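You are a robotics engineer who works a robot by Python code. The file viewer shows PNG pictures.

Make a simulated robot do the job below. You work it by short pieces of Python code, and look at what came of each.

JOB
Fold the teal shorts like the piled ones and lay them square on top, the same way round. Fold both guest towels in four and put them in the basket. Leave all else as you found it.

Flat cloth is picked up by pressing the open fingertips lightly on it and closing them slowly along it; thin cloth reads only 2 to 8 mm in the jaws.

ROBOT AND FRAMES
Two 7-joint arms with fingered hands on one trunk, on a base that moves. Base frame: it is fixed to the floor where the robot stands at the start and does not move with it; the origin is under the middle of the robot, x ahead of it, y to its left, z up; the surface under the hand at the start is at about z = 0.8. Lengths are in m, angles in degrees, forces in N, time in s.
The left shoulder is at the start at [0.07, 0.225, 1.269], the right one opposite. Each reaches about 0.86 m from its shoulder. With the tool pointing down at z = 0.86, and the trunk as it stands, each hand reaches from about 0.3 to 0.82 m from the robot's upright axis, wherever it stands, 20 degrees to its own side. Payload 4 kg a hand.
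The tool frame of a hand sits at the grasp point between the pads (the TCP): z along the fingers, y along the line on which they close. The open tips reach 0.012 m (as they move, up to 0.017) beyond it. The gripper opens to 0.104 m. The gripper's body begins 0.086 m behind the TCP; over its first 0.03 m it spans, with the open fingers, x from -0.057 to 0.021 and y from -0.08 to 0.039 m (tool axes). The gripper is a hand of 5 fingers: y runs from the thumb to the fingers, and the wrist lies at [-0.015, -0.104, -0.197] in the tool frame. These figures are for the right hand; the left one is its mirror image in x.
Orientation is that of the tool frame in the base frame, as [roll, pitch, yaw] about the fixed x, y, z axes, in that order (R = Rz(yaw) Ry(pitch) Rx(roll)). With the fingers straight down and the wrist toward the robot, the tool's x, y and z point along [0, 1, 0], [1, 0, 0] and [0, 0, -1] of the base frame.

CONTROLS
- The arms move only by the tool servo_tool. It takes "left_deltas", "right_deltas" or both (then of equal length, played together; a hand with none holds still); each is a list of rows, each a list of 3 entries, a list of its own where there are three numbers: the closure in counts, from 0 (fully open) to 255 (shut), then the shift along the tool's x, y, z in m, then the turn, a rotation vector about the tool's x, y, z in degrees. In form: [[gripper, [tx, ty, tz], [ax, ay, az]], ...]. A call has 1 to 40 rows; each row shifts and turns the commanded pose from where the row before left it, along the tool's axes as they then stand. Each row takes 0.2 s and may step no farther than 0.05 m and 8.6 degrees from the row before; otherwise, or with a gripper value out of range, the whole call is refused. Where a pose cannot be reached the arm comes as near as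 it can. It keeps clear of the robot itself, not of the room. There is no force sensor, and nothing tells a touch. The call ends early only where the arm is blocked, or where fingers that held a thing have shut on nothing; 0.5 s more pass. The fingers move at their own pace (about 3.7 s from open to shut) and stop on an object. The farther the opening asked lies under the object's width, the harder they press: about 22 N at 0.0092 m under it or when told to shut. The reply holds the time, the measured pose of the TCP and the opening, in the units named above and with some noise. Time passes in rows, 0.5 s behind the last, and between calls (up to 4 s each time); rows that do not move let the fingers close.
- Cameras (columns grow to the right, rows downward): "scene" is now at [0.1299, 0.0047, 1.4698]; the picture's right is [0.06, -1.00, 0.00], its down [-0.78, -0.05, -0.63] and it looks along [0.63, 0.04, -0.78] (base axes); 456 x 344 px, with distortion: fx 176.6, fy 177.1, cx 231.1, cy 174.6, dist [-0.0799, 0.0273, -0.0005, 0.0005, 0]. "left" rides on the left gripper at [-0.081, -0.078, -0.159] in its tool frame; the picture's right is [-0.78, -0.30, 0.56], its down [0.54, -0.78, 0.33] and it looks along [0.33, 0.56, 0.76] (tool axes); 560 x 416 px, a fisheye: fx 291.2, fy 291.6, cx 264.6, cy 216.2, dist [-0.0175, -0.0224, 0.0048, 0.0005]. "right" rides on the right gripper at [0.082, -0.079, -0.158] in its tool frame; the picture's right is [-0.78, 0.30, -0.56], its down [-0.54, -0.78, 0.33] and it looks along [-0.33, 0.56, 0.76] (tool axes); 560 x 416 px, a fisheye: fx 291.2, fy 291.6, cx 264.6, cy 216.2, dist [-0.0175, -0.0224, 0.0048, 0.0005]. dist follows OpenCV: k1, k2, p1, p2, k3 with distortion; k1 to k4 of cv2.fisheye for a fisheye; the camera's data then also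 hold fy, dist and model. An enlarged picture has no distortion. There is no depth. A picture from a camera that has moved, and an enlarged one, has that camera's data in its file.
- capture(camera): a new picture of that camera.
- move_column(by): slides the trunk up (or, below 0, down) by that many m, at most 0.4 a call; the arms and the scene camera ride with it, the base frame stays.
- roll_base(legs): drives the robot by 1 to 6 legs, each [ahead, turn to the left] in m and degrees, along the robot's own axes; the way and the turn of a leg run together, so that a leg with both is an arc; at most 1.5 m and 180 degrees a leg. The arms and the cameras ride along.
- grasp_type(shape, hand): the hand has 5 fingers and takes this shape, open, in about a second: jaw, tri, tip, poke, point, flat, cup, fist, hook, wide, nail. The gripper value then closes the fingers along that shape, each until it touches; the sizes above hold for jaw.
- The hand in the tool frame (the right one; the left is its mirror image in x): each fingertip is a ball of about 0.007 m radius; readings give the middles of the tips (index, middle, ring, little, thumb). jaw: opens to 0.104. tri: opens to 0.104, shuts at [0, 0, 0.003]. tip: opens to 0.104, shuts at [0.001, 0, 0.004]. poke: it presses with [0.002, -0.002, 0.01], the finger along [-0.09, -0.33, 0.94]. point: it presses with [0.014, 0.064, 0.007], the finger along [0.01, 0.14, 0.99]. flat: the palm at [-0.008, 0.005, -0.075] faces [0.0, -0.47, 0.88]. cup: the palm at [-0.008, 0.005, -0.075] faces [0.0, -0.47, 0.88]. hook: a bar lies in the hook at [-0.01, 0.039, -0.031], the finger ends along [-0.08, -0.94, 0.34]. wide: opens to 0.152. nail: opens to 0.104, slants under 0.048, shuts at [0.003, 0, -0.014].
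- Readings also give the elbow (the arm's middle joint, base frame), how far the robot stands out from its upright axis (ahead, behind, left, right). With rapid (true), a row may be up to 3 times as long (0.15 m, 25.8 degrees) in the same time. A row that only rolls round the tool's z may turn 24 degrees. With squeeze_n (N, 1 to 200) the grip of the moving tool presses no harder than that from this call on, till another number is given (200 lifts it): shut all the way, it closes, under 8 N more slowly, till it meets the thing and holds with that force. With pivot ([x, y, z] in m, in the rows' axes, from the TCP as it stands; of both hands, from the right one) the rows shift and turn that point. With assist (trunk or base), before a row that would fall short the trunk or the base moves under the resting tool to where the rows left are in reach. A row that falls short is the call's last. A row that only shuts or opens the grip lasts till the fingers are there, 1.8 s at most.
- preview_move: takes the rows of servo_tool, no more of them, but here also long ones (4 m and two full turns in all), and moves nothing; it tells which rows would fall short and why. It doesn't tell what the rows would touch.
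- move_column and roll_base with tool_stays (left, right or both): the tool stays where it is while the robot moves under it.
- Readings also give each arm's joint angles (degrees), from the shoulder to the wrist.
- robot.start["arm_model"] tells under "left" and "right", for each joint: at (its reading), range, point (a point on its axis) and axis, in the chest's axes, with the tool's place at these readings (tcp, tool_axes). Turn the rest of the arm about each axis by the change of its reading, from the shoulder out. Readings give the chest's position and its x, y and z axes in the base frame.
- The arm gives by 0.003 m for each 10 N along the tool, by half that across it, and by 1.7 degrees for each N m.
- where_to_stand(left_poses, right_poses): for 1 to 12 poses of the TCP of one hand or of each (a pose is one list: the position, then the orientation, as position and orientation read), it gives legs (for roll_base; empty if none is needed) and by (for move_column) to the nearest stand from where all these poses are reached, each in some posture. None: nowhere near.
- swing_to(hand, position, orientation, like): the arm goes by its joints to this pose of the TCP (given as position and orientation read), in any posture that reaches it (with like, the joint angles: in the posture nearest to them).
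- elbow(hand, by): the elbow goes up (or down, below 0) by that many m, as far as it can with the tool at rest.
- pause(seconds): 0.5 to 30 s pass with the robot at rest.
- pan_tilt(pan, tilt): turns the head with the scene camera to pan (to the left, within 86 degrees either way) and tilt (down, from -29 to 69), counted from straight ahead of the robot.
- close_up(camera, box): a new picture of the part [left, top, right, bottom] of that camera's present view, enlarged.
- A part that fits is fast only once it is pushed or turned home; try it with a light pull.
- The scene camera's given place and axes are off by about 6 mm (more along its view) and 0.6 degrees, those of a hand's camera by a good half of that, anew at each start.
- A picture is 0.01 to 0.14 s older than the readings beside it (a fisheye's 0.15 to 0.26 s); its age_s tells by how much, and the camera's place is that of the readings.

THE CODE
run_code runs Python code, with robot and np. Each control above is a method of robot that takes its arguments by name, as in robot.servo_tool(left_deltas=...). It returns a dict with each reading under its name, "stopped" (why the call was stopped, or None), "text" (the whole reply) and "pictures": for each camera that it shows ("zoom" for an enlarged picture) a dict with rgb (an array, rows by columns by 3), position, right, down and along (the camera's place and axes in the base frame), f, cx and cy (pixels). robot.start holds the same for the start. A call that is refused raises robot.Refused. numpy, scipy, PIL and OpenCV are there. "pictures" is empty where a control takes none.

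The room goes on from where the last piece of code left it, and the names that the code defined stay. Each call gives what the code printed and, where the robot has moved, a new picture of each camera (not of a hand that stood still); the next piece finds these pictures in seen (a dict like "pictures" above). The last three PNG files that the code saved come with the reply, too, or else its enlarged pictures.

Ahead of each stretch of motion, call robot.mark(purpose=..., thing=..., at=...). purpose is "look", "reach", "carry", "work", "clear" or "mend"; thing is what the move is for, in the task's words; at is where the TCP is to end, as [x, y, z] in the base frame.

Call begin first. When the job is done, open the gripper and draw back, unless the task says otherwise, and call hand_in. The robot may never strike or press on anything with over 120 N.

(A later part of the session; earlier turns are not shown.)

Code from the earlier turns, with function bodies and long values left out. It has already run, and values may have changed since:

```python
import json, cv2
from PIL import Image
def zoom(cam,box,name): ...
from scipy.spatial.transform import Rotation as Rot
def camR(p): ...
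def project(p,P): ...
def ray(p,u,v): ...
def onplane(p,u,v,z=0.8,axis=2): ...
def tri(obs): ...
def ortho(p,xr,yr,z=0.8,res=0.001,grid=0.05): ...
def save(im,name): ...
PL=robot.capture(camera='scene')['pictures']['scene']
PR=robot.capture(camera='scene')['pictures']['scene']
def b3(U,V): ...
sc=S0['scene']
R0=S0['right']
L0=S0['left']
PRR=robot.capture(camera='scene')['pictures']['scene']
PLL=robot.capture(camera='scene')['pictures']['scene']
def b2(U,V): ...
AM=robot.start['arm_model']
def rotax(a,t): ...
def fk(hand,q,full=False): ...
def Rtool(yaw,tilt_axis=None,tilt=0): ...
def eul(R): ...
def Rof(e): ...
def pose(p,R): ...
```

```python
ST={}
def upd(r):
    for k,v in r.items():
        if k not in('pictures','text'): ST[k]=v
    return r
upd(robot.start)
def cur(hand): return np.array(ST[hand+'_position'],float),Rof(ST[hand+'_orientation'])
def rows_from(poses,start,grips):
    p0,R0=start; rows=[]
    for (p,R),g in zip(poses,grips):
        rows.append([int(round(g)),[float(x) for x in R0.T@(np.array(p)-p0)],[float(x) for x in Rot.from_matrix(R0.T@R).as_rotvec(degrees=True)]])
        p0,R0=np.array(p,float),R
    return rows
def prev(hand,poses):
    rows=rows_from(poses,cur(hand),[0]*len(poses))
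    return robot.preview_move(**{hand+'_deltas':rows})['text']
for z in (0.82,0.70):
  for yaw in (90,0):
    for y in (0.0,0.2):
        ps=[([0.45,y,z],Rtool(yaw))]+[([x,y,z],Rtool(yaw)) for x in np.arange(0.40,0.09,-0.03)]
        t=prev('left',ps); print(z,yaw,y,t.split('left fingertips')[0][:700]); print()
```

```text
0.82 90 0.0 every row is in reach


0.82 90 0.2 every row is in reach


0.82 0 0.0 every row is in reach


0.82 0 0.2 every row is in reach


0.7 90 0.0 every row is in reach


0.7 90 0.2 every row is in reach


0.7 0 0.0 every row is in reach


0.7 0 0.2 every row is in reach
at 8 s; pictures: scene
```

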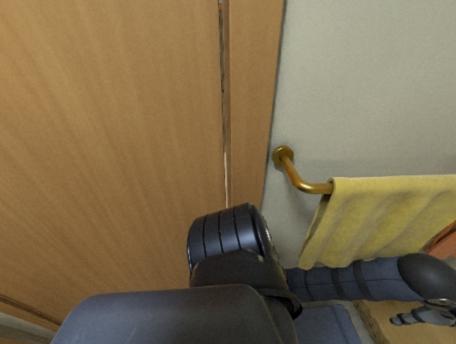

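```python
for z in (0.82,0.9,0.96,1.05):
  for y in (0.0,-0.12):
    xs=np.arange(0.40,-0.15,-0.04)
    ps=[([0.45,y,z],Rtool(90))]+[([x,y,z],Rtool(90)) for x in xs]
    t=prev('left',ps); print(z,y,t.split('left fingertips')[0][:600]); print()
print(np.round(xs,2))
```

```text
0.82 0.0 left hand would fall short: row 10, 11, 12, 13, 14, 15 (row 10: the arm would meet the robot's body; short by 0.01 m and 0.0 degrees; no clear posture reaches the last pose from here; it does with the base 0.2 m ahead and 0.0 to the left; with assist the robot looks for a place from which the rows are in reach)


0.82 -0.12 left hand would fall short: row 11, 12, 13, 14, 15 (row 11: the arm would meet the robot's body; short by 0.03 m and 0.0 degrees; no clear posture reaches the last pose from here; it does with the base -0.2 m ahead and 0.0 to the left and the trunk moved by 0.15; with assist the robot looks for a place from which the rows are in reach)


0.9 0.0 left hand would fall short: row 5, 6, 7, 8, 9, 10, 11, 12, 13, 14, 15 (row 5: the arm would meet the robot's body; short by 0.014 m and 0.0 degrees; no clear posture reaches the last pose from here; it does with the base 0.2 m ahead and 0.0 to the left; with assist the robot looks for a place from which the rows are in reach)


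0.9 -0.12 left hand would fall short: row 5, 6, 7, 8, 9, 10, 11, 12, 13, 14, 15 (row 5: the arm would meet the robot's body; short by 0.006 m and 0.0 degrees; no clear posture reaches the last pose from here; it does with the base -0.2 m ahead and 0.0 to the left and the trunk moved by 0.15; it does with the tool turned by [15.0, 0.0, 0.0] degrees about the base axes; with assist the robot looks for a place from which the rows are in reach)


0.96 0.0 left hand would fall short: row 5, 6, 7, 8, 9, 10, 11, 12, 13, 14, 15 (row 5: the arm would meet the robot's body; short by 0.006 m and 0.0 degrees; no clear posture reaches the last pose from here; it does with the base 0.2 m ahead and 0.0 to the left; with assist the robot looks for a place from which the rows are in reach)


0.96 -0.12 left hand would fall short: row 5, 6, 7, 8, 9, 10, 11, 12, 13, 14, 15 (row 5: the arm would meet the robot's body; short by 0.006 m and 0.0 degrees; no clear posture reaches the last pose from here; it does with the base 0.1 m ahead and 0.0 to the left; it does with the tool turned by [11.0, 11.0, 0.0] degrees about the base axes; with assist the robot looks for a place from which the rows are in reach)


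1.05 0.0 left hand would fall short: row 5, 6, 7, 8, 9, 10, 11, 12, 13, 14, 15 (row 5: the arm would meet the robot's body; short by 0.006 m and 0.0 degrees; no clear posture reaches the last pose from here; it does with the base 0.2 m ahead and 0.0 to the left and the trunk moved by 0.15; with assist the robot looks for a place from which the rows are in reach)


1.05 -0.12 left hand would fall short: row 5, 6, 7, 8, 9, 10, 11, 12, 13, 14, 15 (row 5: the arm would meet the robot's body; short by 0.006 m and 0.0 degrees; no clear posture reaches the last pose from here; it does with the base 0.1 m ahead and 0.0 to the left; with assist the robot looks for a place from which the rows are in reach)


[ 0.4   0.36  0.32  0.28  0.24  0.2   0.16  0.12  0.08  0.04  0.   -0.04
 -0.08 -0.12]
at 8 s; pictures: scene
```

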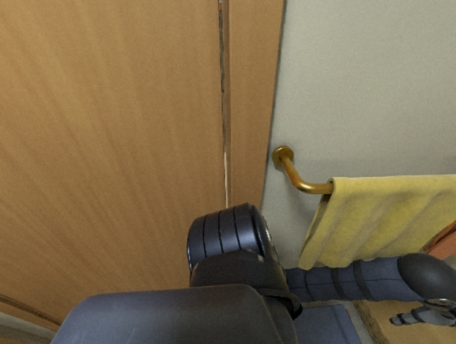

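```python
def Rx(a): c,s=np.cos(a),np.sin(a); return np.array([[1,0,0],[0,c,-s],[0,s,c]])
def Ry(a): c,s=np.cos(a),np.sin(a); return np.array([[c,0,s],[0,1,0],[-s,0,c]])
def Rz(a): c,s=np.cos(a),np.sin(a); return np.array([[c,-s,0],[s,c,0],[0,0,1]])
P0_,T0_=fk('left',[0]*7); SH=np.array([0.0698,0.225,0]); E0=np.array([0.02,0,-0.33]); F0=np.array([-0.02,0,-0.31])
WT=T0_.T@(SH+E0+F0-P0_); print(WT)
LIM=np.array(AM['left']['range'])
MY=np.diag([1,-1,1.]); MX=np.diag([-1,1,1.])
_q4=np.radians(np.linspace(7.2,150,600)); _d=np.array([np.linalg.norm(E0+Ry(-a)@F0) for a in _q4])
def ik(hand,P,R,sw):
    # chest frame; sw: swivel, 0 = elbow down, + = outward
    if hand=='right': P=MY@P; R=MY@R@MX
    W=P+R@WT; v=W-SH; d=np.linalg.norm(v)
    if d>_d[0] or d<_d[-1]: return None
    q4=np.interp(-d,-_d,_q4); w0=E0+Ry(-q4)@F0
    a0=w0/np.linalg.norm(w0); b0=E0-a0*(E0@a0); b0/=np.linalg.norm(b0)
    a=v/d; ref=np.array([-0.3,0,-1.]); dn=ref-a*(ref@a); dn/=np.linalg.norm(dn); out=np.cross(a,dn)
    b=np.cos(np.radians(sw))*dn+np.sin(np.radians(sw))*out
    Rs=np.stack([a,b,np.cross(a,b)],1)@np.stack([a0,b0,np.cross(a0,b0)],0)
    q2=np.arcsin(-Rs[1,2]); q1=-np.arctan2(Rs[0,2],Rs[2,2]); q3=np.arctan2(Rs[1,0],Rs[1,1])
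    Rw=(Rs@Ry(-q4)).T@R@T0_.T
    bb=np.arccos(np.clip(Rw[2,2],-1,1)); q5=np.arctan2(Rw[1,2],Rw[0,2]); q7=np.arctan2(Rw[2,1],-Rw[2,0])
    q=np.degrees([q1,q2,q3,q4,q5,-bb,q7]); E=SH+Rs@E0
    if hand=='right': E=MY@E; W=MY@W
    return q,E,W,d
p,R=fk('left',AM['left']['at'])
for sw in (0,10,20): print(np.round(ik('left',p,R,sw)[0],1),ik('left',p,R,sw)[1].round(3))
def boxd(P,lo,hi): return np.linalg.norm(np.maximum(0,np.maximum(np.array(lo)-P,P-np.array(hi))),axis=-1)
def wallL(x): return 0.343+0.022*(0.775-x)
def wallR(x): return -0.825+0.022*(0.75-x)*0.5
def score(hand,P,R,stand,sws=range(-10,101,10),ret=False):
    x,y,h,cz=stand; Rb=Rz(np.radians(h)); o=np.array([x,y,cz])
    Pc=Rb.T@(np.array(P)-o); Rc=Rb.T@R; best=(-99,None)
    for sw in sws:
        s=ik(hand,Pc,Rc,sw)
        if s is None: return (-99,None) if ret else -99
        q,E,W,d=s
        m=min(np.min(q-LIM[:,0]),np.min(LIM[:,1]-q))/4.0   # 4 deg ~ 1 cm
        m=min(m,(0.64-d)*100)
        pts=np.vstack([E+(W-E)*np.linspace(0,1,5)[:,None],W+(Pc-W)*np.array([[.35],[.7]])])
        m=min(m,100*(boxd(pts,[-0.15,-0.16,-0.18],[0.135,0.16,0.15]).min()-0.05),100*(boxd(pts,[-0.27,-0.09,-2],[-0.1,0.09,0]).min()-0.05))
        pw=pts[:5]@Rb.T+o
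        m=min(m,100*(np.min(wallL(pw[:,0])-pw[:,1])-0.055),100*(np.min(pw[:,1]-wallR(pw[:,0]))-0.055),100*(boxd(pw,[0.12,-1,0],[1,1,0.86]).min()-0.055))
        if m>best[0]: best=(m,(sw,q.round(0),(Rb@E+o).round(3)))
    return best if ret else best[0]
import itertools,time
def search(lp,rp,xs,ys,hs,zs,top=6):
    res=[]
    for st in itertools.product(xs,ys,hs,zs):
        m=99
        for hand,ps in (('left',lp),('right',rp)):
            for P,R in ps:
                m=min(m,score(hand,P,R,st,sws=range(0,91,15)))
                if m<-1: break
            if m<-1: break
        if m>=-1: res.append((round(m,1),np.round(st,3).tolist()))
    res.sort(reverse=True); return res[:top]
t0=time.time()
for yl,tl,yr in [(0,0,180),(20,15,165),(30,20,150),(90,0,90),(45,10,135),(135,0,135),(135,0,45)]:
    RL=Rtool(yl)@rotax([0,1,0],np.radians(tl)); RR=Rtool(yr); drag=0.15
    lp=[([0.62,-0.29,0.82],RL),([0.62,-0.29+drag,1.0],RL),([0.62,-0.65+drag,0.83],RL)]
    rp=[([0.215,-0.165,0.82],RR),([0.215,-0.165+drag,0.92],RR),([0.21,-0.47+drag,1.1],RR),([0.2,-0.78+drag,0.83],RR)]
    print(yl,tl,yr,search(lp,rp,np.arange(-0.25,0.01,0.05),np.arange(-0.45,0.01,0.075),range(-60,16,15),[1.07,1.17,1.27,1.35]),time.time()-t0)
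```

```text
[ 0.01498339 -0.10443928 -0.19709049]
[  16.3   -2.9   -4.4  122.5   -4.3 -101.9    2.2] [ 0.182  0.207 -0.311]
[  17.4    5.6   -9.7  122.5    2.  -102.1   11.4] [ 0.187  0.254 -0.308]
[  19.2   13.9  -15.2  122.5    8.3 -101.3   20.6] [ 0.194  0.299 -0.297]
0 0 180 [(np.float64(0.2), [-0.0, -0.225, -15.0, 1.07]), (np.float64(-0.5), [-0.0, -0.225, -30.0, 1.27]), (np.float64(-0.5), [-0.0, -0.225, -45.0, 1.35]), (np.float64(-0.9), [-0.0, -0.3, -15.0, 1.27])] 1.1748449802398682
20 15 165 [(np.float64(1.1), [-0.0, -0.15, -60.0, 1.35]), (np.float64(1.0), [-0.0, -0.225, -30.0, 1.35]), (np.float64(1.0), [-0.05, -0.15, -30.0, 1.17]), (np.float64(1.0), [-0.05, -0.225, -15.0, 1.17]), (np.float64(0.8), [-0.05, -0.15, -45.0, 1.35]), (np.float64(0.8), [-0.05, -0.3, 0.0, 1.07])] 3.2806334495544434
30 20 150 [(np.float64(1.0), [-0.0, -0.225, -45.0, 1.35]), (np.float64(0.9), [-0.0, -0.225, -60.0, 1.35]), (np.float64(0.9), [-0.05, -0.15, -45.0, 1.35]), (np.float64(0.6), [-0.1, -0.075, -45.0, 1.07]), (np.float64(0.5), [-0.1, -0.15, -30.0, 1.07]), (np.float64(0.4), [-0.0, -0.15, -60.0, 1.35])] 5.575014591217041
90 0 90 [(np.float64(1.3), [-0.05, -0.15, -60.0, 1.35]), (np.float64(0.3), [-0.0, -0.075, -60.0, 1.35]), (np.float64(0.3), [-0.0, -0.15, -60.0, 1.35]), (np.float64(-0.6), [-0.1, -0.15, -60.0, 1.35]), (np.float64(-0.7), [-0.0, -0.15, -45.0, 1.35])] 7.521517276763916
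45 10 135 [(np.float64(1.3), [-0.0, -0.225, -45.0, 1.35]), (np.float64(1.3), [-0.0, -0.225, -60.0, 1.35]), (np.float64(1.1), [-0.05, -0.15, -60.0, 1.35]), (np.float64(0.4), [-0.05, -0.15, -45.0, 1.35]), (np.float64(0.3), [-0.0, -0.15, -45.0, 1.35]), (np.float64(0.3), [-0.0, -0.15, -60.0, 1.35])] 9.649619340896606
135 0 135 [(np.float64(1.3), [-0.0, -0.225, -60.0, 1.35]), (np.float64(-0.4), [-0.05, -0.225, -60.0, 1.35])] 10.988535165786743
135 0 45 [] 12.243733882904053
at 8 s; pictures: none, as the robot has not moved
```

```python
def RLf(yaw,tl,roll=0): return Rx(np.radians(roll))@Rtool(yaw)@Ry(np.radians(tl))
def RRf(yaw,tl,roll=0): return Rx(np.radians(roll))@Rtool(yaw)@Ry(np.radians(-tl))
print(RLf(0,20,20)[:,2].round(2),RRf(180,10,20)[:,2].round(2))
t0=time.time()
for drag in (0.12,0.2):
 for yl,tl,yr,roll in [(0,25,180,0),(0,25,180,20),(10,25,170,20),(15,25,160,20)]:
    lp=[([0.62,-0.29,0.82],RLf(yl,tl)),([0.62,-0.30+drag,0.88],RLf(yl,tl)),([0.62,-0.47+drag,0.97],RLf(yl,tl,roll/2)),([0.62,-0.65+drag,0.83],RLf(yl,tl,roll))]
    rp=[([0.22,-0.165,0.82],RRf(yr,0)),([0.22,-0.22+drag,0.97],RRf(yr,0)),([0.215,-0.47+drag,1.06],RRf(yr,0,roll/2)),([0.21,-0.77+drag,0.83],RRf(yr,0,roll))]
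    print(drag,yl,tl,yr,roll,[(float(a),b) for a,b in search(lp,rp,np.arange(-0.2,0.01,0.03),np.arange(-0.35,0.01,0.05),range(-50,11,10),[1.07,1.12,1.17,1.22,1.27,1.35],top=5)],round(time.time()-t0))
```

```text
[ 0.34  0.32 -0.88] [ 0.17  0.34 -0.93]
0.12 0 25 180 0 [(1.0, [0.01, -0.05, -40.0, 1.17]), (1.0, [0.01, -0.05, -40.0, 1.12]), (1.0, [0.01, -0.05, -40.0, 1.07]), (1.0, [0.01, -0.05, -50.0, 1.17]), (1.0, [0.01, -0.05, -50.0, 1.12])] 12
0.12 0 25 180 20 [] 23
0.12 10 25 170 20 [] 33
0.12 15 25 160 20 [] 44
0.2 0 25 180 0 [(3.2, [-0.05, -0.15, -20.0, 1.12]), (3.1, [-0.05, -0.1, -30.0, 1.17]), (3.1, [-0.05, -0.1, -30.0, 1.12]), (2.8, [-0.05, -0.05, -40.0, 1.17]), (2.8, [-0.05, -0.05, -40.0, 1.12])] 57
0.2 0 25 180 20 [(1.5, [-0.05, -0.1, -40.0, 1.22]), (1.4, [-0.05, -0.1, -40.0, 1.17]), (1.4, [-0.05, -0.15, -30.0, 1.17]), (1.4, [-0.05, -0.2, -20.0, 1.17]), (1.3, [-0.02, -0.15, -20.0, 1.07])] 67
0.2 10 25 170 20 [(1.5, [-0.05, -0.1, -40.0, 1.22]), (1.4, [-0.05, -0.1, -40.0, 1.17]), (1.4, [-0.05, -0.15, -30.0, 1.17]), (1.3, [-0.05, -0.2, -20.0, 1.17]), (1.2, [-0.05, -0.1, -40.0, 1.12])] 80
0.2 15 25 160 20 [(1.1, [-0.05, -0.2, -20.0, 1.17]), (1.0, [-0.05, -0.15, -30.0, 1.22]), (1.0, [-0.05, -0.15, -30.0, 1.17]), (1.0, [-0.08, -0.1, -40.0, 1.12]), (1.0, [-0.08, -0.15, -30.0, 1.12])] 93
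at 8 s; pictures: none, as the robot has not moved
```

```python
from scipy.interpolate import CubicSpline, PchipInterpolator
from scipy.spatial.transform import RotationSpline, Slerp
CMD={}; GR={'left':0,'right':0}; TIPS={'left':[],'right':[]}
def sync(hands=('left','right')):
    for h in hands: CMD[h]=cur(h)
def show(r=None):
    if r is not None and r.get('stopped'): print('STOPPED:',r['stopped'])
    for h in ('left','right'):
        p,R=cur(h); e=(p-CMD[h][0])*1000 if h in CMD else 0
        print(h,p.round(4),ST[h+'_orientation'],'w',ST[h+'_grip_width'],'g',GR[h],'err mm',np.round(e,1),'q',ST[h+'_joint angles'],'elb',ST[h+'_elbow'])
    print('base',ST['robot x, y, heading'],'chest',ST['chest position'],'t',ST['time_s'])
def mkpath(hand,wps,n,ease=True,ts=None):
    p0,R0=CMD[hand]; P=np.array([p0]+[np.array(w[0],float) for w in wps]); Rs=Rot.from_matrix([R0]+[w[1] for w in wps])
    if ts is None:
        d=np.linalg.norm(np.diff(P,axis=0),axis=1)+0.15*(Rs[:-1].inv()*Rs[1:]).magnitude()+1e-6
        t=np.r_[0,np.cumsum(d)]/d.sum()
    else: t=np.r_[0,ts]
    u=np.arange(1,n+1)/n
    if ease: u=0.45*u+0.55*(3*u**2-2*u**3)
    u=np.clip(u,0,1); t[-1]=1
    pos=PchipInterpolator(t,P)(u); rot=Slerp(t,Rs)(u).as_matrix()
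    return [(pos[i],rot[i]) for i in range(n)]
def maxstep(hand,ps):
    rows=rows_from(ps,CMD[hand],[0]*len(ps))
    return max(np.linalg.norm(r[1]) for r in rows),max(np.linalg.norm(r[2]) for r in rows)
def plan(left=None,right=None,n=None,v=0.04,w=7.5,ease=True,ts=None):
    H={h:x for h,x in (('left',left),('right',right)) if x is not None}
    nn=n or 1
    while True:
        ps={h:mkpath(h,x,nn,ease,ts) for h,x in H.items()}
        if n or all(maxstep(h,p)[0]<=v and maxstep(h,p)[1]<=w for h,p in ps.items()): return ps
        nn+=1
def play(ps,g=None,preview=False,quiet=False,**kw):
    g=g or {}; n=len(next(iter(ps.values()))); args={}; gs={}
    for h,p in ps.items():
        x=g.get(h,GR[h]); gs[h]=list(x) if hasattr(x,'__len__') else [x]*n
        args[h+'_deltas']=rows_from(p,CMD[h],gs[h])
    if preview:
        t=robot.preview_move(**args)['text']; print(n,'rows:','; '.join(l for l in t.split('\n') if 'fingertips' not in l)); return
    for i in range(0,n,40):
        r=upd(robot.servo_tool(**{k:v[i:i+40] for k,v in args.items()},**kw))
        if r['stopped']: break
    for h,p in ps.items():
        CMD[h]=(np.array(p[-1][0]),p[-1][1]); GR[h]=int(round(gs[h][-1]))
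        TIPS[h].append((GR[h],ST[h+'_grip_width'],ST[h+'_fingertips']))
    if r['stopped'] or 'short' in r['text']: print(r['text'])
    if not quiet: show(r)
    if r['stopped']: sync(ps.keys())
    return r
sync()
Rrel=Rz(np.radians(32))
pR=np.array([0.38,-0.12,1.10]); RR=Rrel@RRf(150,0)
s=ik('right',pR-[0,0,1.2685],RR,40); print(s)
robot.mark(purpose='reach',thing='teal shorts',at=pR.tolist())
r=upd(robot.swing_to(hand='right',position=pR.tolist(),orientation=eul(RR),like=s[0].tolist())); sync(); show(r)
ps=plan(left=[([0.56,0.07,1.06],Rrel@RLf(10,25))]); play(ps,preview=True)
```

```text
(array([  42.53121415,   33.47155821,  -23.16141687,  125.29521384,
         89.33241613, -103.84823076,  -22.21895133]), array([ 0.27236518, -0.4004407 , -0.19361794]), array([ 0.39861914, -0.22385275,  0.02859049]), np.float64(0.33006175206688737))
left [0.5049 0.1784 0.9813] [179.9, 0.1, 90.0] w 0.1036 g 0 err mm [0. 0. 0.] q [18.6, 11.8, -13.8, 122.4, 6.7, -101.4, 18.3] elb [0.192, 0.288, 0.968]
right [ 0.3802 -0.1201  1.0996] [180.0, 0.3, -177.9] w 0.1038 g 0 err mm [0. 0. 0.] q [49.9, 44.2, -35.1, 125.5, 94.9, -90.9, -23.0] elb [0.268, -0.447, 1.124]
base [-0.0031, -0.001, -0.4] chest [0.0001, -0.0001, 1.2691] t 14.3
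10 rows: every row is in reach
at 14 s; pictures: scene, right
```

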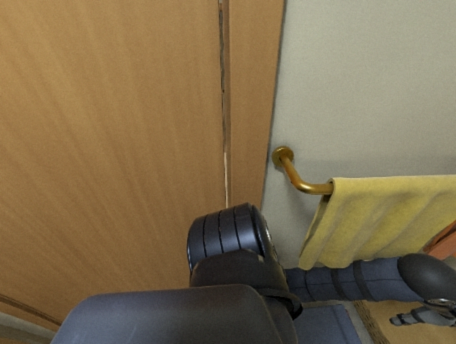

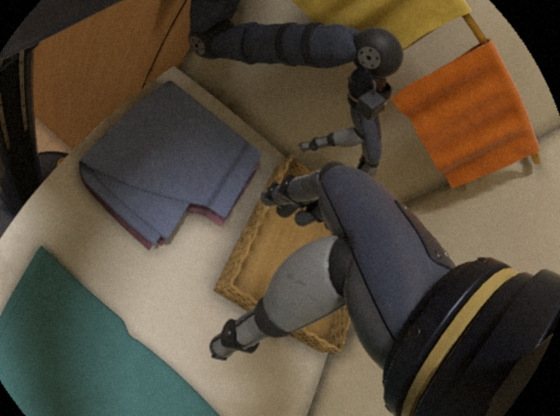

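```python
R1=seen['right']
ZP1=zoom('right',[65,70,270,265],'z1.png')
ZT1=zoom('right',[370,0,555,200],'z2.png')
save(ortho(R1,(0.08,0.82),(-0.45,0.42),z=0.81),'o1.png')
```

```text
at 14 s; pictures: z1.png, z2.png, o1.png
```

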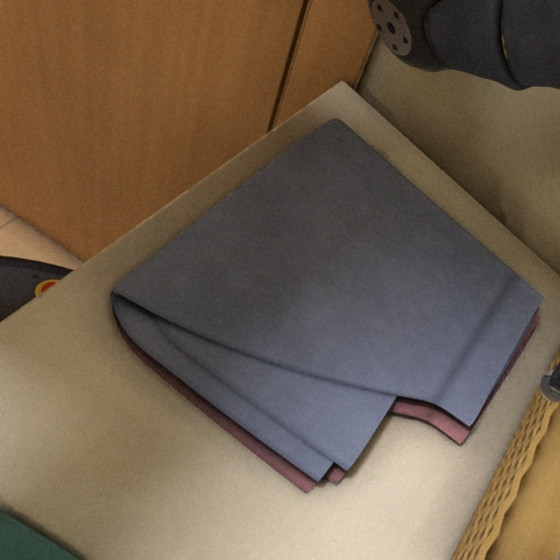

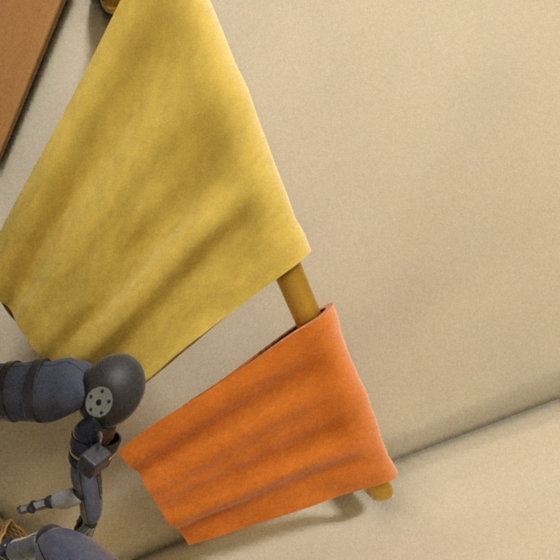

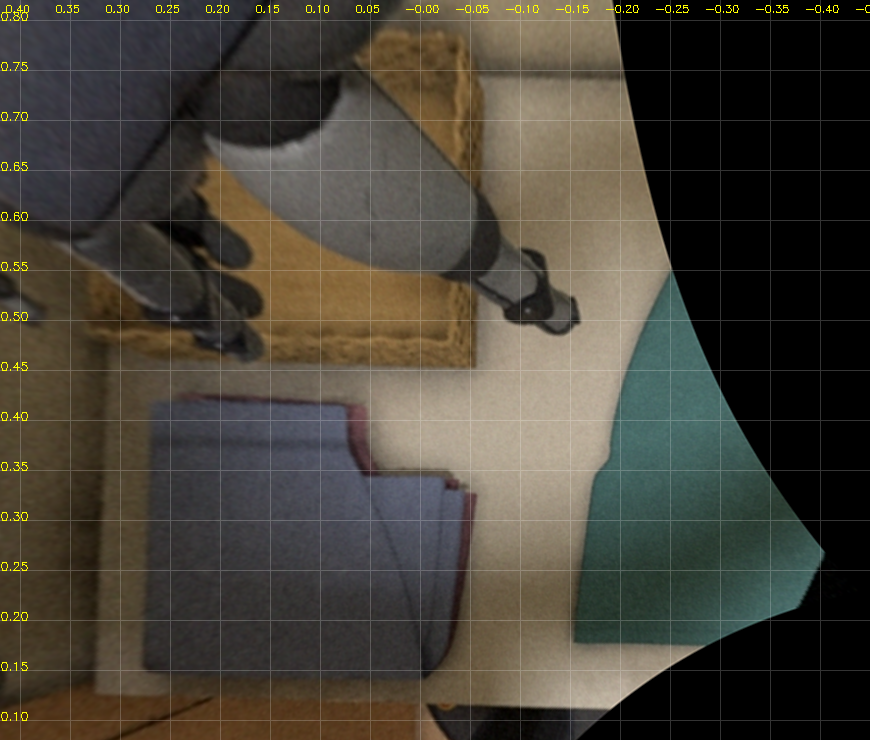

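```python
robot.mark(purpose='reach',thing='teal shorts',at=[0.56,0.07,1.06])
r=play(ps,g={'left':60})
print(ST['left_fingertips'],ST['stands out'])
r=upd(robot.pan_tilt(pan=0,tilt=58))
```

```text
left [0.5601 0.0702 1.0599] [180.0, -25.2, 42.0] w 0.0802 g 60 err mm [ 0.1  0.2 -0.1] q [42.6, 13.5, -35.7, 112.6, 21.4, -96.4, -10.5] elb [0.301, 0.291, 1.041]
right [ 0.3805 -0.12    1.0996] [-180.0, -0.2, -177.9] w 0.1038 g 0 err mm [0.3 0.1 0. ] q [50.2, 44.0, -35.1, 125.1, 95.3, -91.1, -22.8] elb [0.269, -0.446, 1.124]
base [-0.0031, -0.001, -0.4] chest [0.0003, 0.0001, 1.2682] t 16.9
[[-0.0061, 0.0466, 0.0048], [0.0109, 0.0467, 0.0036], [0.0272, 0.0468, -0.0001], [0.041, 0.0495, -0.0151], [-0.0008, -0.0483, 0.0033]] [0.63, 0.27, 0.36, 0.52]
at 19 s; pictures: scene, left
```

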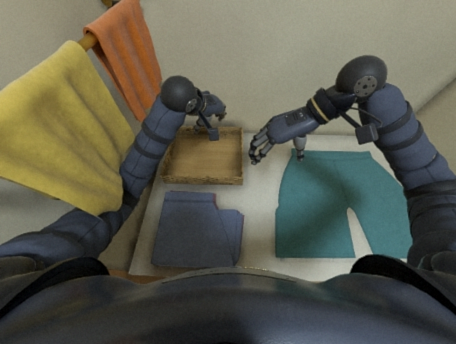

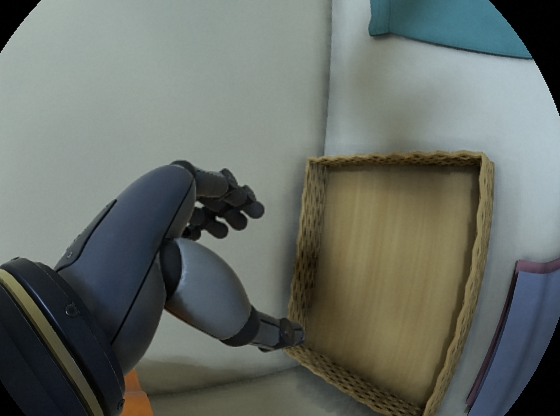

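```python
L1=seen['left']; SC1=seen['scene']
p,R=cur('left')
for sw in (0,10,20,30,40): print(sw,ik('left',p-[0,0,1.2682],R,sw)[1].round(3)+[0,0,1.268])
r=upd(robot.elbow(hand='left',by=-0.03)); show(r); print(ST['stands out'])
```

```text
0 [0.247 0.14  1.003]
10 [0.262 0.182 1.002]
20 [0.276 0.223 1.01 ]
30 [0.29  0.262 1.024]
40 [0.304 0.299 1.046]
left [0.5601 0.0705 1.0599] [-179.9, -25.0, 42.0] w 0.0802 g 60 err mm [ 0.1  0.5 -0.1] q [37.2, 4.5, -27.0, 112.5, 13.3, -99.9, -21.1] elb [0.283, 0.242, 1.016]
right [ 0.3804 -0.1198  1.0996] [-180.0, -0.2, -177.9] w 0.1038 g 0 err mm [0.2 0.3 0. ] q [50.2, 44.0, -35.1, 125.1, 95.3, -91.2, -22.8] elb [0.269, -0.446, 1.124]
base [-0.0031, -0.001, -0.4] chest [0.0003, 0.0004, 1.268] t 20.0
[0.63, 0.27, 0.31, 0.52]
at 20 s; pictures: scene
```

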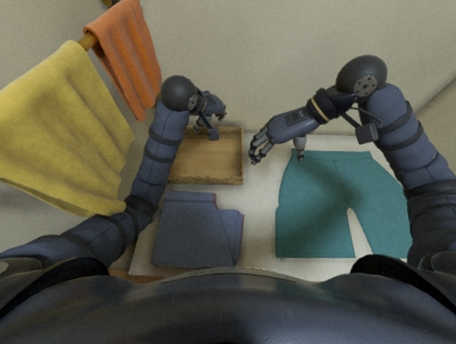

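```python
robot.mark(purpose='reach',thing='teal shorts',at=[0.46,-0.37,0.96])
r=upd(robot.roll_base(legs=[[-0.255,0],[0,-31.6],[0.245,0]])); sync(); show(r)
if not r['stopped']:
    r=upd(robot.move_column(by=-0.09)); sync(); show(r)
```

```text
left [ 0.4661 -0.3604  1.0594] [-179.9, -25.0, 10.7] w 0.0802 g 60 err mm [0. 0. 0.] q [37.2, 4.6, -27.1, 112.5, 13.3, -99.8, -21.0] elb [0.319, -0.0689, 1.016]
right [ 0.2133 -0.4294  1.0994] [180.0, -0.2, 150.8] w 0.1038 g 0 err mm [0. 0. 0.] q [50.1, 44.1, -35.0, 125.3, 95.3, -91.1, -22.7] elb [-0.052, -0.65, 1.124]
base [-0.052, -0.1315, -31.6] chest [-0.0482, -0.1294, 1.2679] t 25.4
left [ 0.465  -0.3601  0.971 ] [180.0, -25.0, 10.7] w 0.0802 g 60 err mm [0. 0. 0.] q [37.3, 4.5, -27.1, 112.5, 13.3, -100.0, -21.1] elb [0.319, -0.07, 0.926]
right [ 0.2121 -0.429   1.0102] [179.9, -0.1, 150.8] w 0.1038 g 0 err mm [0. 0. 0.] q [50.2, 44.2, -35.0, 125.3, 95.4, -91.1, -22.7] elb [-0.052, -0.65, 1.034]
base [-0.052, -0.1315, -31.6] chest [-0.0496, -0.1285, 1.1776] t 27.0
at 27 s; pictures: scene, right, left
```

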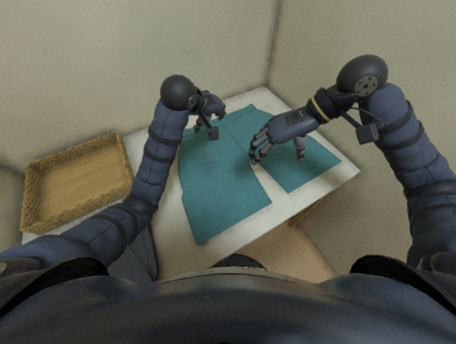

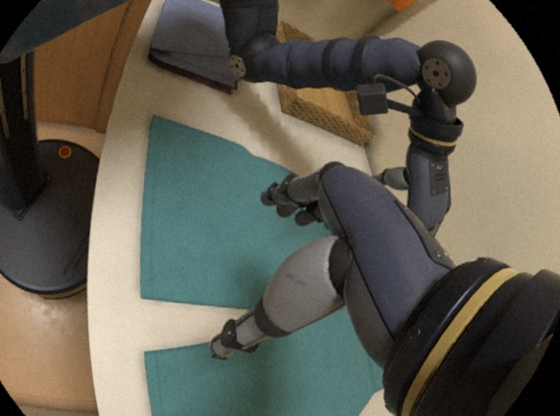

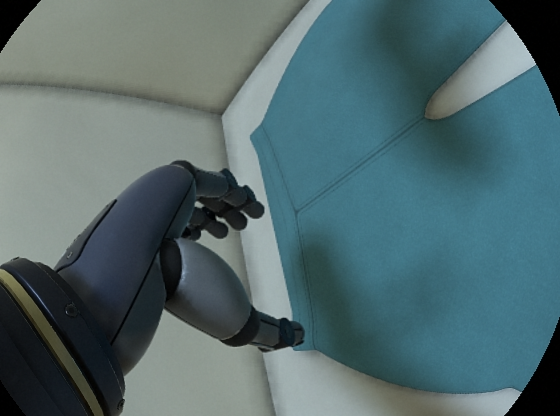

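```python
SC2,R2,L2=seen['scene'],seen['right'],seen['left']
def crop(p,u,v,h=14,s=8):
    M=np.array([[s,0,-(u-h)*s],[0,s,-(v-h)*s]],float)
    im=cv2.warpAffine(p['rgb'],M,(2*h*s,2*h*s),flags=cv2.INTER_CUBIC)
    c=h*s; cv2.line(im,(c-6,c),(c+6,c),(255,0,0),1); cv2.line(im,(c,c-6),(c,c+6),(255,0,0),1)
    return im
PICS=dict(sc=sc,PR=PR,PL=PL,SC1=SC1,SC2=SC2,R0=R0,R1=R1,R2=R2,L0=L0,L1=L1,L2=L2)
OBS={
 'hemLo':dict(sc=(280.8,289.3),PR=(229.3,268),SC1=(275,256.5),SC2=(198.5,245),R1=(42,245),R2=(153,115)),
 'hemLi':dict(sc=(368.5,296),SC1=(360,257),SC2=(272,203),R2=(141,298)),
 'hemRi':dict(sc=(391,298),SC1=(381,257),SC2=(286.5,193.5),R2=(144.5,352)),
 'crotch':dict(sc=(359.3,238.3),PR=(244,185),SC1=(349,207),L2=(426,117),R0=(231,402)),
 'waistL':dict(sc=(299,174.7),PR=(172.7,175.3),R0=(213,274),L1=(369,37),L2=(293,350)),
 'waistR':dict(sc=(379,180.7),PR=(227,137.7),R0=(315,330),L2=(249.5,136),SC2=(252,104),SC1=(369,152)),
 'pileWR':dict(sc=(218.7,217),L0=(459,307),R1=(240,226),SC1=(213,193),L1=(519,271)),
 'pileWL':dict(sc=(170.5,213.5),L0=(303,376),R1=(262,163),SC1=(163,192)),
 'ctrNL':dict(sc=(125.7,298),R1=(173,67),SC1=(128,274)),
}
def montage(OBS):
    tiles=[]
    for f,o in OBS.items():
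        for k,(u,v) in o.items():
            im=crop(PICS[k],u,v,h=10,s=8); cv2.putText(im,f+' '+k,(2,12),0,0.45,(255,255,0),1); tiles.append(im)
    while len(tiles)%8: tiles.append(np.zeros_like(tiles[0]))
    return np.vstack([np.hstack(tiles[i:i+8]) for i in range(0,len(tiles),8)])
save(montage(OBS),'m.png')
```

```text
at 27 s; pictures: m.png
```

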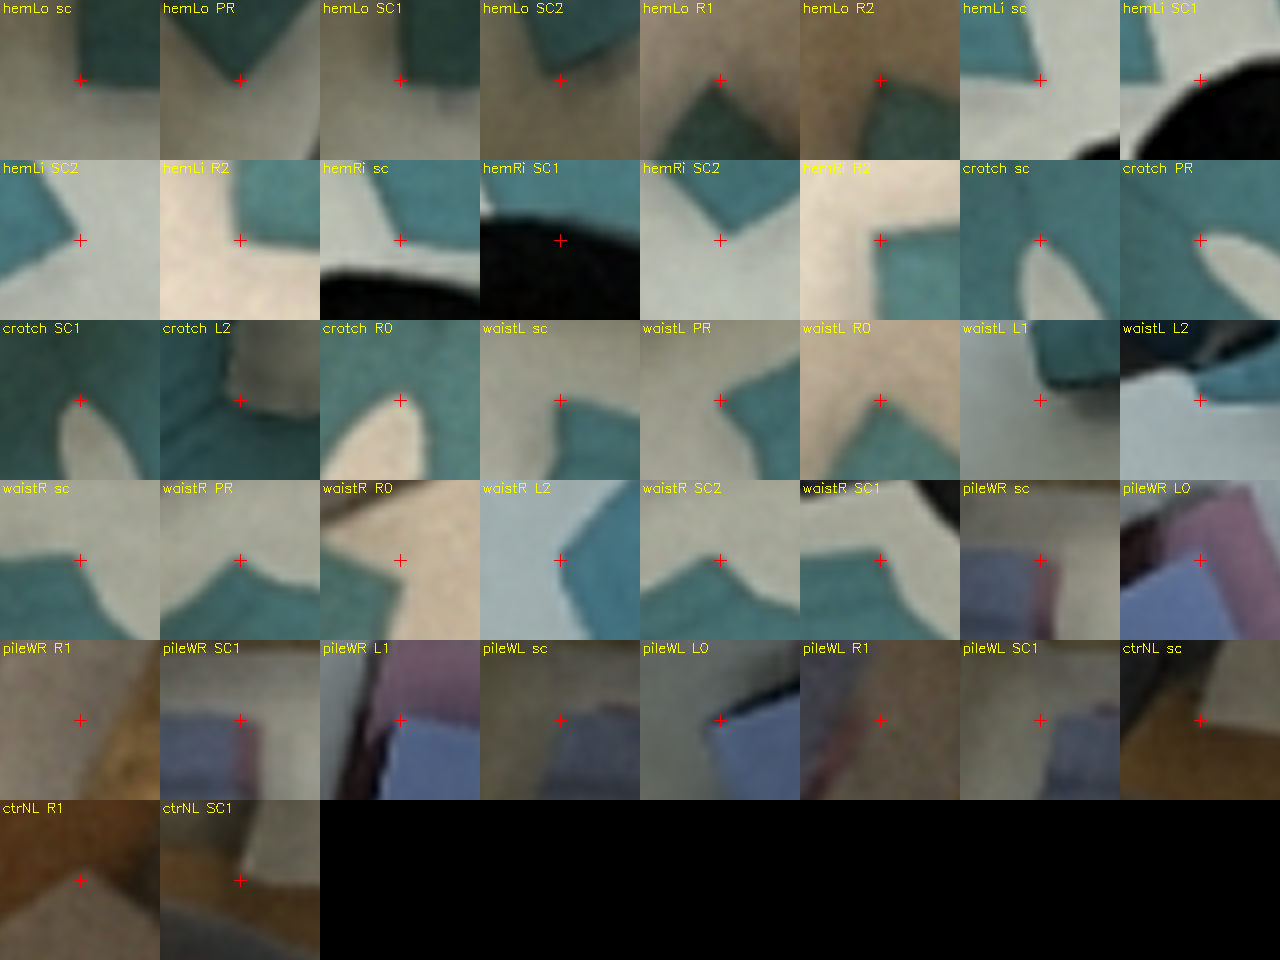

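```python
ADJ={'hemLo':dict(sc=(-.25,.75),PR=(-.25,.25),SC1=(.1,.4),SC2=(-2.1,-.6),R1=(-1.1,.4),R2=(-.4,.1)),
'hemLi':dict(sc=(0,.1),SC1=(-4.5,.4),SC2=(-.4,-.5),R2=(-.5,.1)),
'hemRi':dict(sc=(-.25,.6),SC2=(1.4,-.5),R2=(-1.25,-.9)),
'crotch':dict(sc=(-.6,.1),PR=(.4,-.25),SC1=(-.5,-.4),L2=(-1.4,.3),R0=(.5,-.4)),
'waistL':dict(sc=(-.1,-.25),PR=(0,.1),R0=(-.4,.1),L1=(.1,-2.2),L2=(-.4,.25)),
'waistR':dict(sc=(-.25,-.6),PR=(-.4,.1),R0=(.25,2.7),L2=(-.1,.4),SC2=(-.9,-.6),SC1=(-.1,-1.5)),
'pileWR':dict(sc=(-.6,-1.5),L0=(.4,-.4),SC1=(-.25,-.9),L1=(-.75,-.25)),
'pileWL':dict(sc=(.25,-1),L0=(-2,.9),SC1=(1.6,-.6)),
'ctrNL':dict(sc=(-.25,.25),R1=(.5,-1.25),SC1=(0,0))}
OB={f:{k:(OBS[f][k][0]+d[0],OBS[f][k][1]+d[1]) for k,d in a.items()} for f,a in ADJ.items()}
def z2p(z,p,u,v): return tuple(project(p,np.array(z['position'])+ray(z,u,v))[0])
OB['pileWR']['R1']=z2p(ZP1,R1,475,428); OB['pileWL']['R1']=z2p(ZP1,R1,544,296)
def tipsW(h):
    p,R=cur(h); return np.array(ST[h+'_fingertips'])@R.T+p
ims=[]
for h,pic in (('left',L2),('right',R2)):
    z=robot.close_up(camera=h,box=[170,160,350,370])['pictures']['zoom']; im=z['rgb'].copy()
    T=tipsW(h)
    for t,(u,v) in zip(T,project(z,T)):
        cv2.circle(im,(int(u),int(v)),int(z['f']*0.007/np.linalg.norm(t-z['position'])),(255,0,0),1)
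    ims.append(im); globals()['ZF'+h]=(z,T)
save(np.hstack(ims),'f.png')
z=robot.close_up(camera='scene',box=[180,90,330,185])['pictures']['zoom']; im=cv2.resize(z['rgb'],None,fx=2,fy=2,interpolation=cv2.INTER_CUBIC)
T=np.vstack([tipsW('left'),tipsW('right')]); ZFs=(z,T)
for t,(u,v) in zip(T,project(z,T)): cv2.circle(im,(int(2*u),int(2*v)),int(2*z['f']*0.007/np.linalg.norm(t-z['position'])),(255,0,0),1)
save(im,'g.png'); print(project(z,T)*2)
for h in ('left','right'): print(project(*globals()['ZF'+h]))
```

```text
[[252.09803963 256.38978845]
 [234.59562223 231.42665726]
 [218.66761528 204.94811121]
 [212.80877483 168.06911247]
 [111.4101509  328.36285957]
 [456.48363948 527.90895717]
 [453.94507084 496.09088741]
 [446.45407781 460.12917025]
 [453.54517488 404.91985908]
 [730.40227077 507.84177507]]
[[278.23829105 136.36608558]
 [236.19343869 162.72405844]
 [192.44070752 184.7972363 ]
 [128.69046753 186.83379144]
 [368.07909207 446.7963659 ]]
[[326.73897031 104.14645151]
 [364.11894639 131.10567899]
 [407.95428068 154.66025067]
 [479.77786686 164.1733227 ]
 [212.79060655 489.1047023 ]]
at 27 s; pictures: f.png, g.png
```

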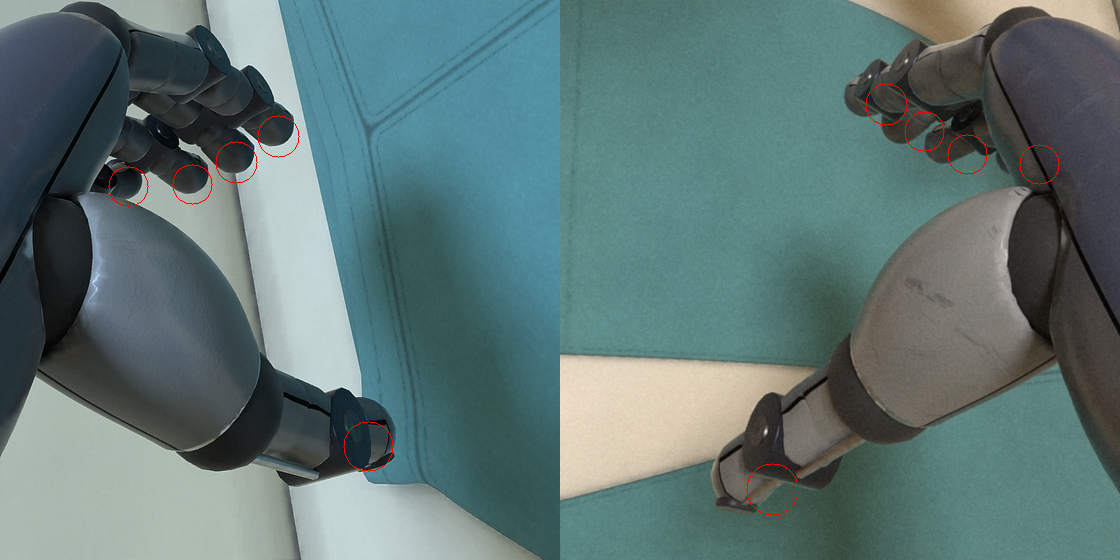

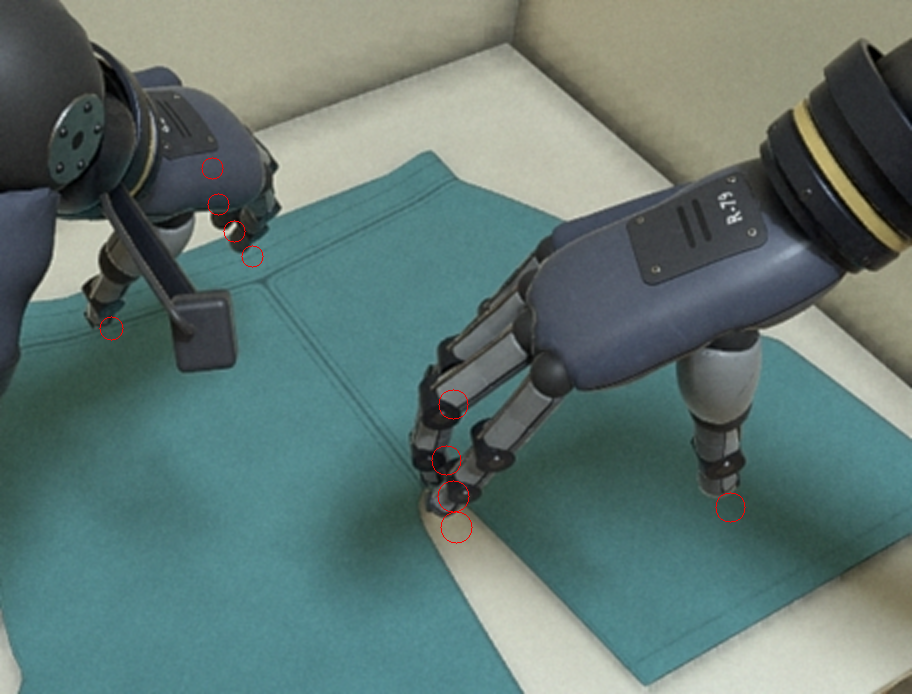

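```python
from scipy.optimize import least_squares
CAL={'scene':np.zeros(6),'left':np.zeros(6),'right':np.zeros(6)}
def cal(p,cam,c=None):
    c=CAL[cam] if c is None else c
    Rc=camR(p).T; q=dict(p); q['position']=np.array(p['position'])+Rc@c[:3]
    Rn=Rc@Rot.from_rotvec(c[3:]).as_matrix(); q['right'],q['down'],q['along']=Rn[:,0],Rn[:,1],Rn[:,2]; return q
def camof(k): return 'right' if k[0]=='R' else 'left' if k[0]=='L' else 'scene'
KN=[]
z,T=ZFleft
for i,uv in [(0,(277,128)),(1,(235,156)),(2,(190,178)),(3,(125,182)),(4,(373,445))]: KN.append(('left',z,T[i],uv,4 if i<4 else 7))
z,T=ZFright
for i,uv in [(0,(302,97)),(1,(339,127)),(2,(382,148)),(4,(177,481))]: KN.append(('right',z,T[i],uv,4 if i<4 else 6))
z,T=ZFs
for i,uv in [(0,(243,243)),(4,(100,316)),(5,(444,502)),(9,(714,484))]: KN.append(('scene',z,T[i],(uv[0]/2,uv[1]/2),2))
# rail and towel points, basket
OB['yelTopFar']=dict(sc=b3(312,228),PL=b3(935,405),R1=z2p(ZT1,R1,310,250))
OB['orTopNear']=dict(sc=b3(342,195),PL=b3(968,388),R1=z2p(ZT1,R1,332,305))
OB['orTopFar']=dict(sc=b3(480,103),PL=b3(1110,342),R1=z2p(ZT1,R1,397,472))
OB['nearFl']=dict(PL=b3(513,475),PLL=b2(566,313)); PICS['PLL']=PLL
OB['farFl']=dict(sc=b3(400,110),PL=b3(1033,330))
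OB['yelTopNear']=dict(PL=b3(650,495),PLL=b2(666,357))
OB['yelLowNear']=dict(PL=b3(675,757),PLL=b2(605,538),sc=b3(310,735))
SIG={'yelTopFar':2,'orTopNear':1.5,'orTopFar':2,'yelLowNear':2,'waistL':1.2,'waistR':1.2}
def runBA():
    names=list(OB); X0=[tri([(PICS[k],*uv) for k,uv in OB[f].items()])[0] for f in names]
    def res(x):
        C={c:x[6*i:6*i+6] for i,c in enumerate(['scene','left','right'])}; X=x[18:].reshape(-1,3); r=[]
        for c,(sp,sr) in {'scene':(0.006,0.6),'left':(0.004,0.4),'right':(0.004,0.4)}.items():
            r+=list(C[c][:3]/sp)+list(C[c][3:]/np.radians(sr))
        for f,P in zip(names,X):
            for k,uv in OB[f].items():
                c=camof(k); r+=list((project(cal(PICS[k],c,C[c]),P)[0]-uv)/(SIG.get(f,0.6)*(1 if c=='scene' else 1.4)))
        for c,p,P,uv,s in KN: r+=list((project(cal(p,c,C[c]),P)[0]-uv)/s)
        return np.array(r)
    s=least_squares(res,np.r_[np.zeros(18),np.ravel(X0)],loss='soft_l1',x_scale=0.01)
    cov=np.linalg.inv(s.jac.T@s.jac); sd=np.sqrt(np.diag(cov))
    for i,c in enumerate(['scene','left','right']):
        CAL[c]=s.x[6*i:6*i+6]; print(c,(CAL[c][:3]*1000).round(1),np.degrees(CAL[c][3:]).round(2))
    FE={f:P for f,P in zip(names,s.x[18:].reshape(-1,3))}
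    for i,f in enumerate(names): print(f,FE[f].round(4),(sd[18+3*i:21+3*i]*1000).round(1))
    print('rms',np.sqrt(np.mean(res(s.x)**2)))
    return FE
FE=runBA()
```

```text
scene [ 3.1  8.5 -4.5] [-0.15  0.17  0.6 ]
left [-0.4  1.3  1.4] [-0.25  0.25  0.05]
right [ 6.   0.6 -2.3] [-0.31  0.63 -0.06]
hemLo [ 0.1857 -0.1522  0.8072] [1.2 1.1 2.6]
hemLi [ 0.1746 -0.4325  0.8087] [1.3 1.3 3.2]
hemRi [ 0.171  -0.4988  0.8116] [1.4 1.7 4.1]
crotch [ 0.3635 -0.4788  0.8008] [2.4 5.1 8.3]
waistL [ 0.6614 -0.2945  0.8147] [4.4 2.7 4.7]
waistR [ 0.6428 -0.6779  0.8169] [8.4 9.7 9.1]
pileWR [0.4266 0.0695 0.8266] [1.7 1.2 3.7]
pileWL [0.4321 0.2651 0.822 ] [1.7 2.8 4.6]
ctrNL [0.1326 0.3491 0.7946] [1.9 4.4 6.4]
yelTopFar [0.4406 0.2515 1.3435] [5.3 5.1 3.2]
orTopNear [0.4991 0.2609 1.3428] [4.8 4.2 2.6]
orTopFar [0.7233 0.241  1.3454] [10.8  6.9  3.9]
nearFl [0.168  0.3405 1.341 ] [ 3.8 10.9  5.8]
farFl [0.7197 0.3157 1.3426] [26.1 12.2  6.4]
yelTopNear [0.213  0.2634 1.3485] [5.2 7.3 4.9]
yelLowNear [0.2016 0.2337 1.161 ] [ 5.6  9.  14.7]
rms 0.5166383931753726
at 27 s; pictures: none, as the robot has not moved
```

```python
def C(p,cam): return cal(p,cam)
RLp=RLf(0,25); RRp=RRf(178,0)
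hovL=np.array([0.632,-0.322,0.862]); hovR=np.array([0.208,-0.182,0.862])
ps=plan(left=[(hovL,RLp)],right=[([0.209,-0.25,0.92],RRf(172,0)),(hovR,RRp)],v=0.035)
play(ps,preview=True)
robot.mark(purpose='reach',thing='teal shorts, left waist and hem corners',at=hovL.tolist())
r=play(ps,g={'left':125,'right':125})
print(ST['left_fingertips'],ST['right_fingertips'])
```

```text
11 rows: every row is in reach
left [ 0.6327 -0.3205  0.8611] [-179.7, -25.0, 0.1] w 0.0525 g 125 err mm [ 0.7  1.5 -0.9] q [40.6, 20.4, -24.1, 80.1, 39.6, -68.0, -47.2] elb [0.369, 0.006, 0.952]
right [ 0.2086 -0.1808  0.8612] [179.9, 0.0, 178.0] w 0.0526 g 125 err mm [ 0.6  1.2 -0.8] q [41.8, 13.0, -70.3, 120.1, 66.8, -82.2, -27.4] elb [0.054, -0.52, 0.939]
base [-0.0521, -0.1315, -31.6] chest [-0.0491, -0.1284, 1.1775] t 29.6
[[-0.0064, 0.0326, 0.0038], [0.0111, 0.0333, 0.0046], [0.0273, 0.0343, -0.0006], [0.042, 0.0361, -0.012], [0.0002, -0.0339, 0.0028]] [[0.0061, 0.0335, 0.0035], [-0.0112, 0.0339, 0.004], [-0.0274, 0.0336, 0.0], [-0.0415, 0.0358, -0.0114], [-0.0006, -0.0345, 0.0032]]
at 30 s; pictures: scene, right, left
```

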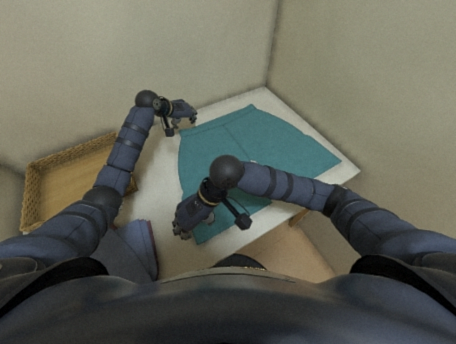

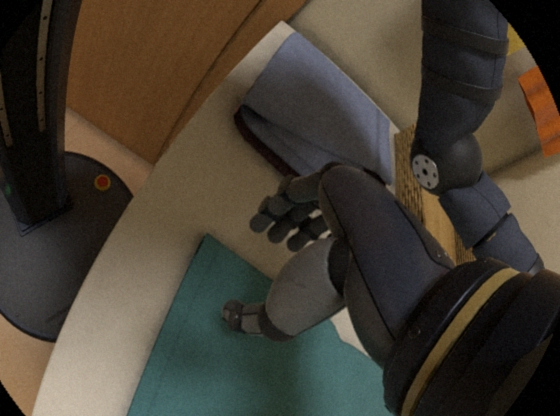

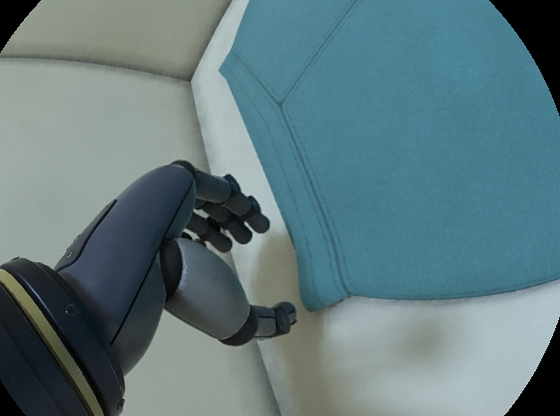

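```python
SC3,R3,L3=seen['scene'],seen['right'],seen['left']; PICS.update(SC3=SC3,R3=R3,L3=L3)
def zc(cam,box): return robot.close_up(camera=cam,box=box)['pictures']['zoom']
ZL3=zc('left',[240,200,400,360]); ZR3=zc('right',[150,190,310,350])
save(np.hstack([ZL3['rgb'],ZR3['rgb']]),'f.png')
def marks(im,xr,yr,res,pts,col=(255,0,0),rad=0.007):
    for P in pts: cv2.circle(im,(int((yr[1]-P[1])/res),int((xr[1]-P[0])/res)),max(1,int(rad/res)),col,1)
    return im
xr,yr=(0.56,0.72),(-0.40,-0.24); a=marks(ortho(C(ZL3,'left'),xr,yr,z=0.81,res=0.0003,grid=0.02),xr,yr,0.0003,tipsW('left'))
xr,yr=(0.14,0.30),(-0.26,-0.10); b=marks(ortho(C(ZR3,'right'),xr,yr,z=0.806,res=0.0003,grid=0.02),xr,yr,0.0003,tipsW('right'))
save(np.hstack([a[:533,:533],b[:533,:533]]),'g.png')
```

```text
at 30 s; pictures: f.png, g.png
```

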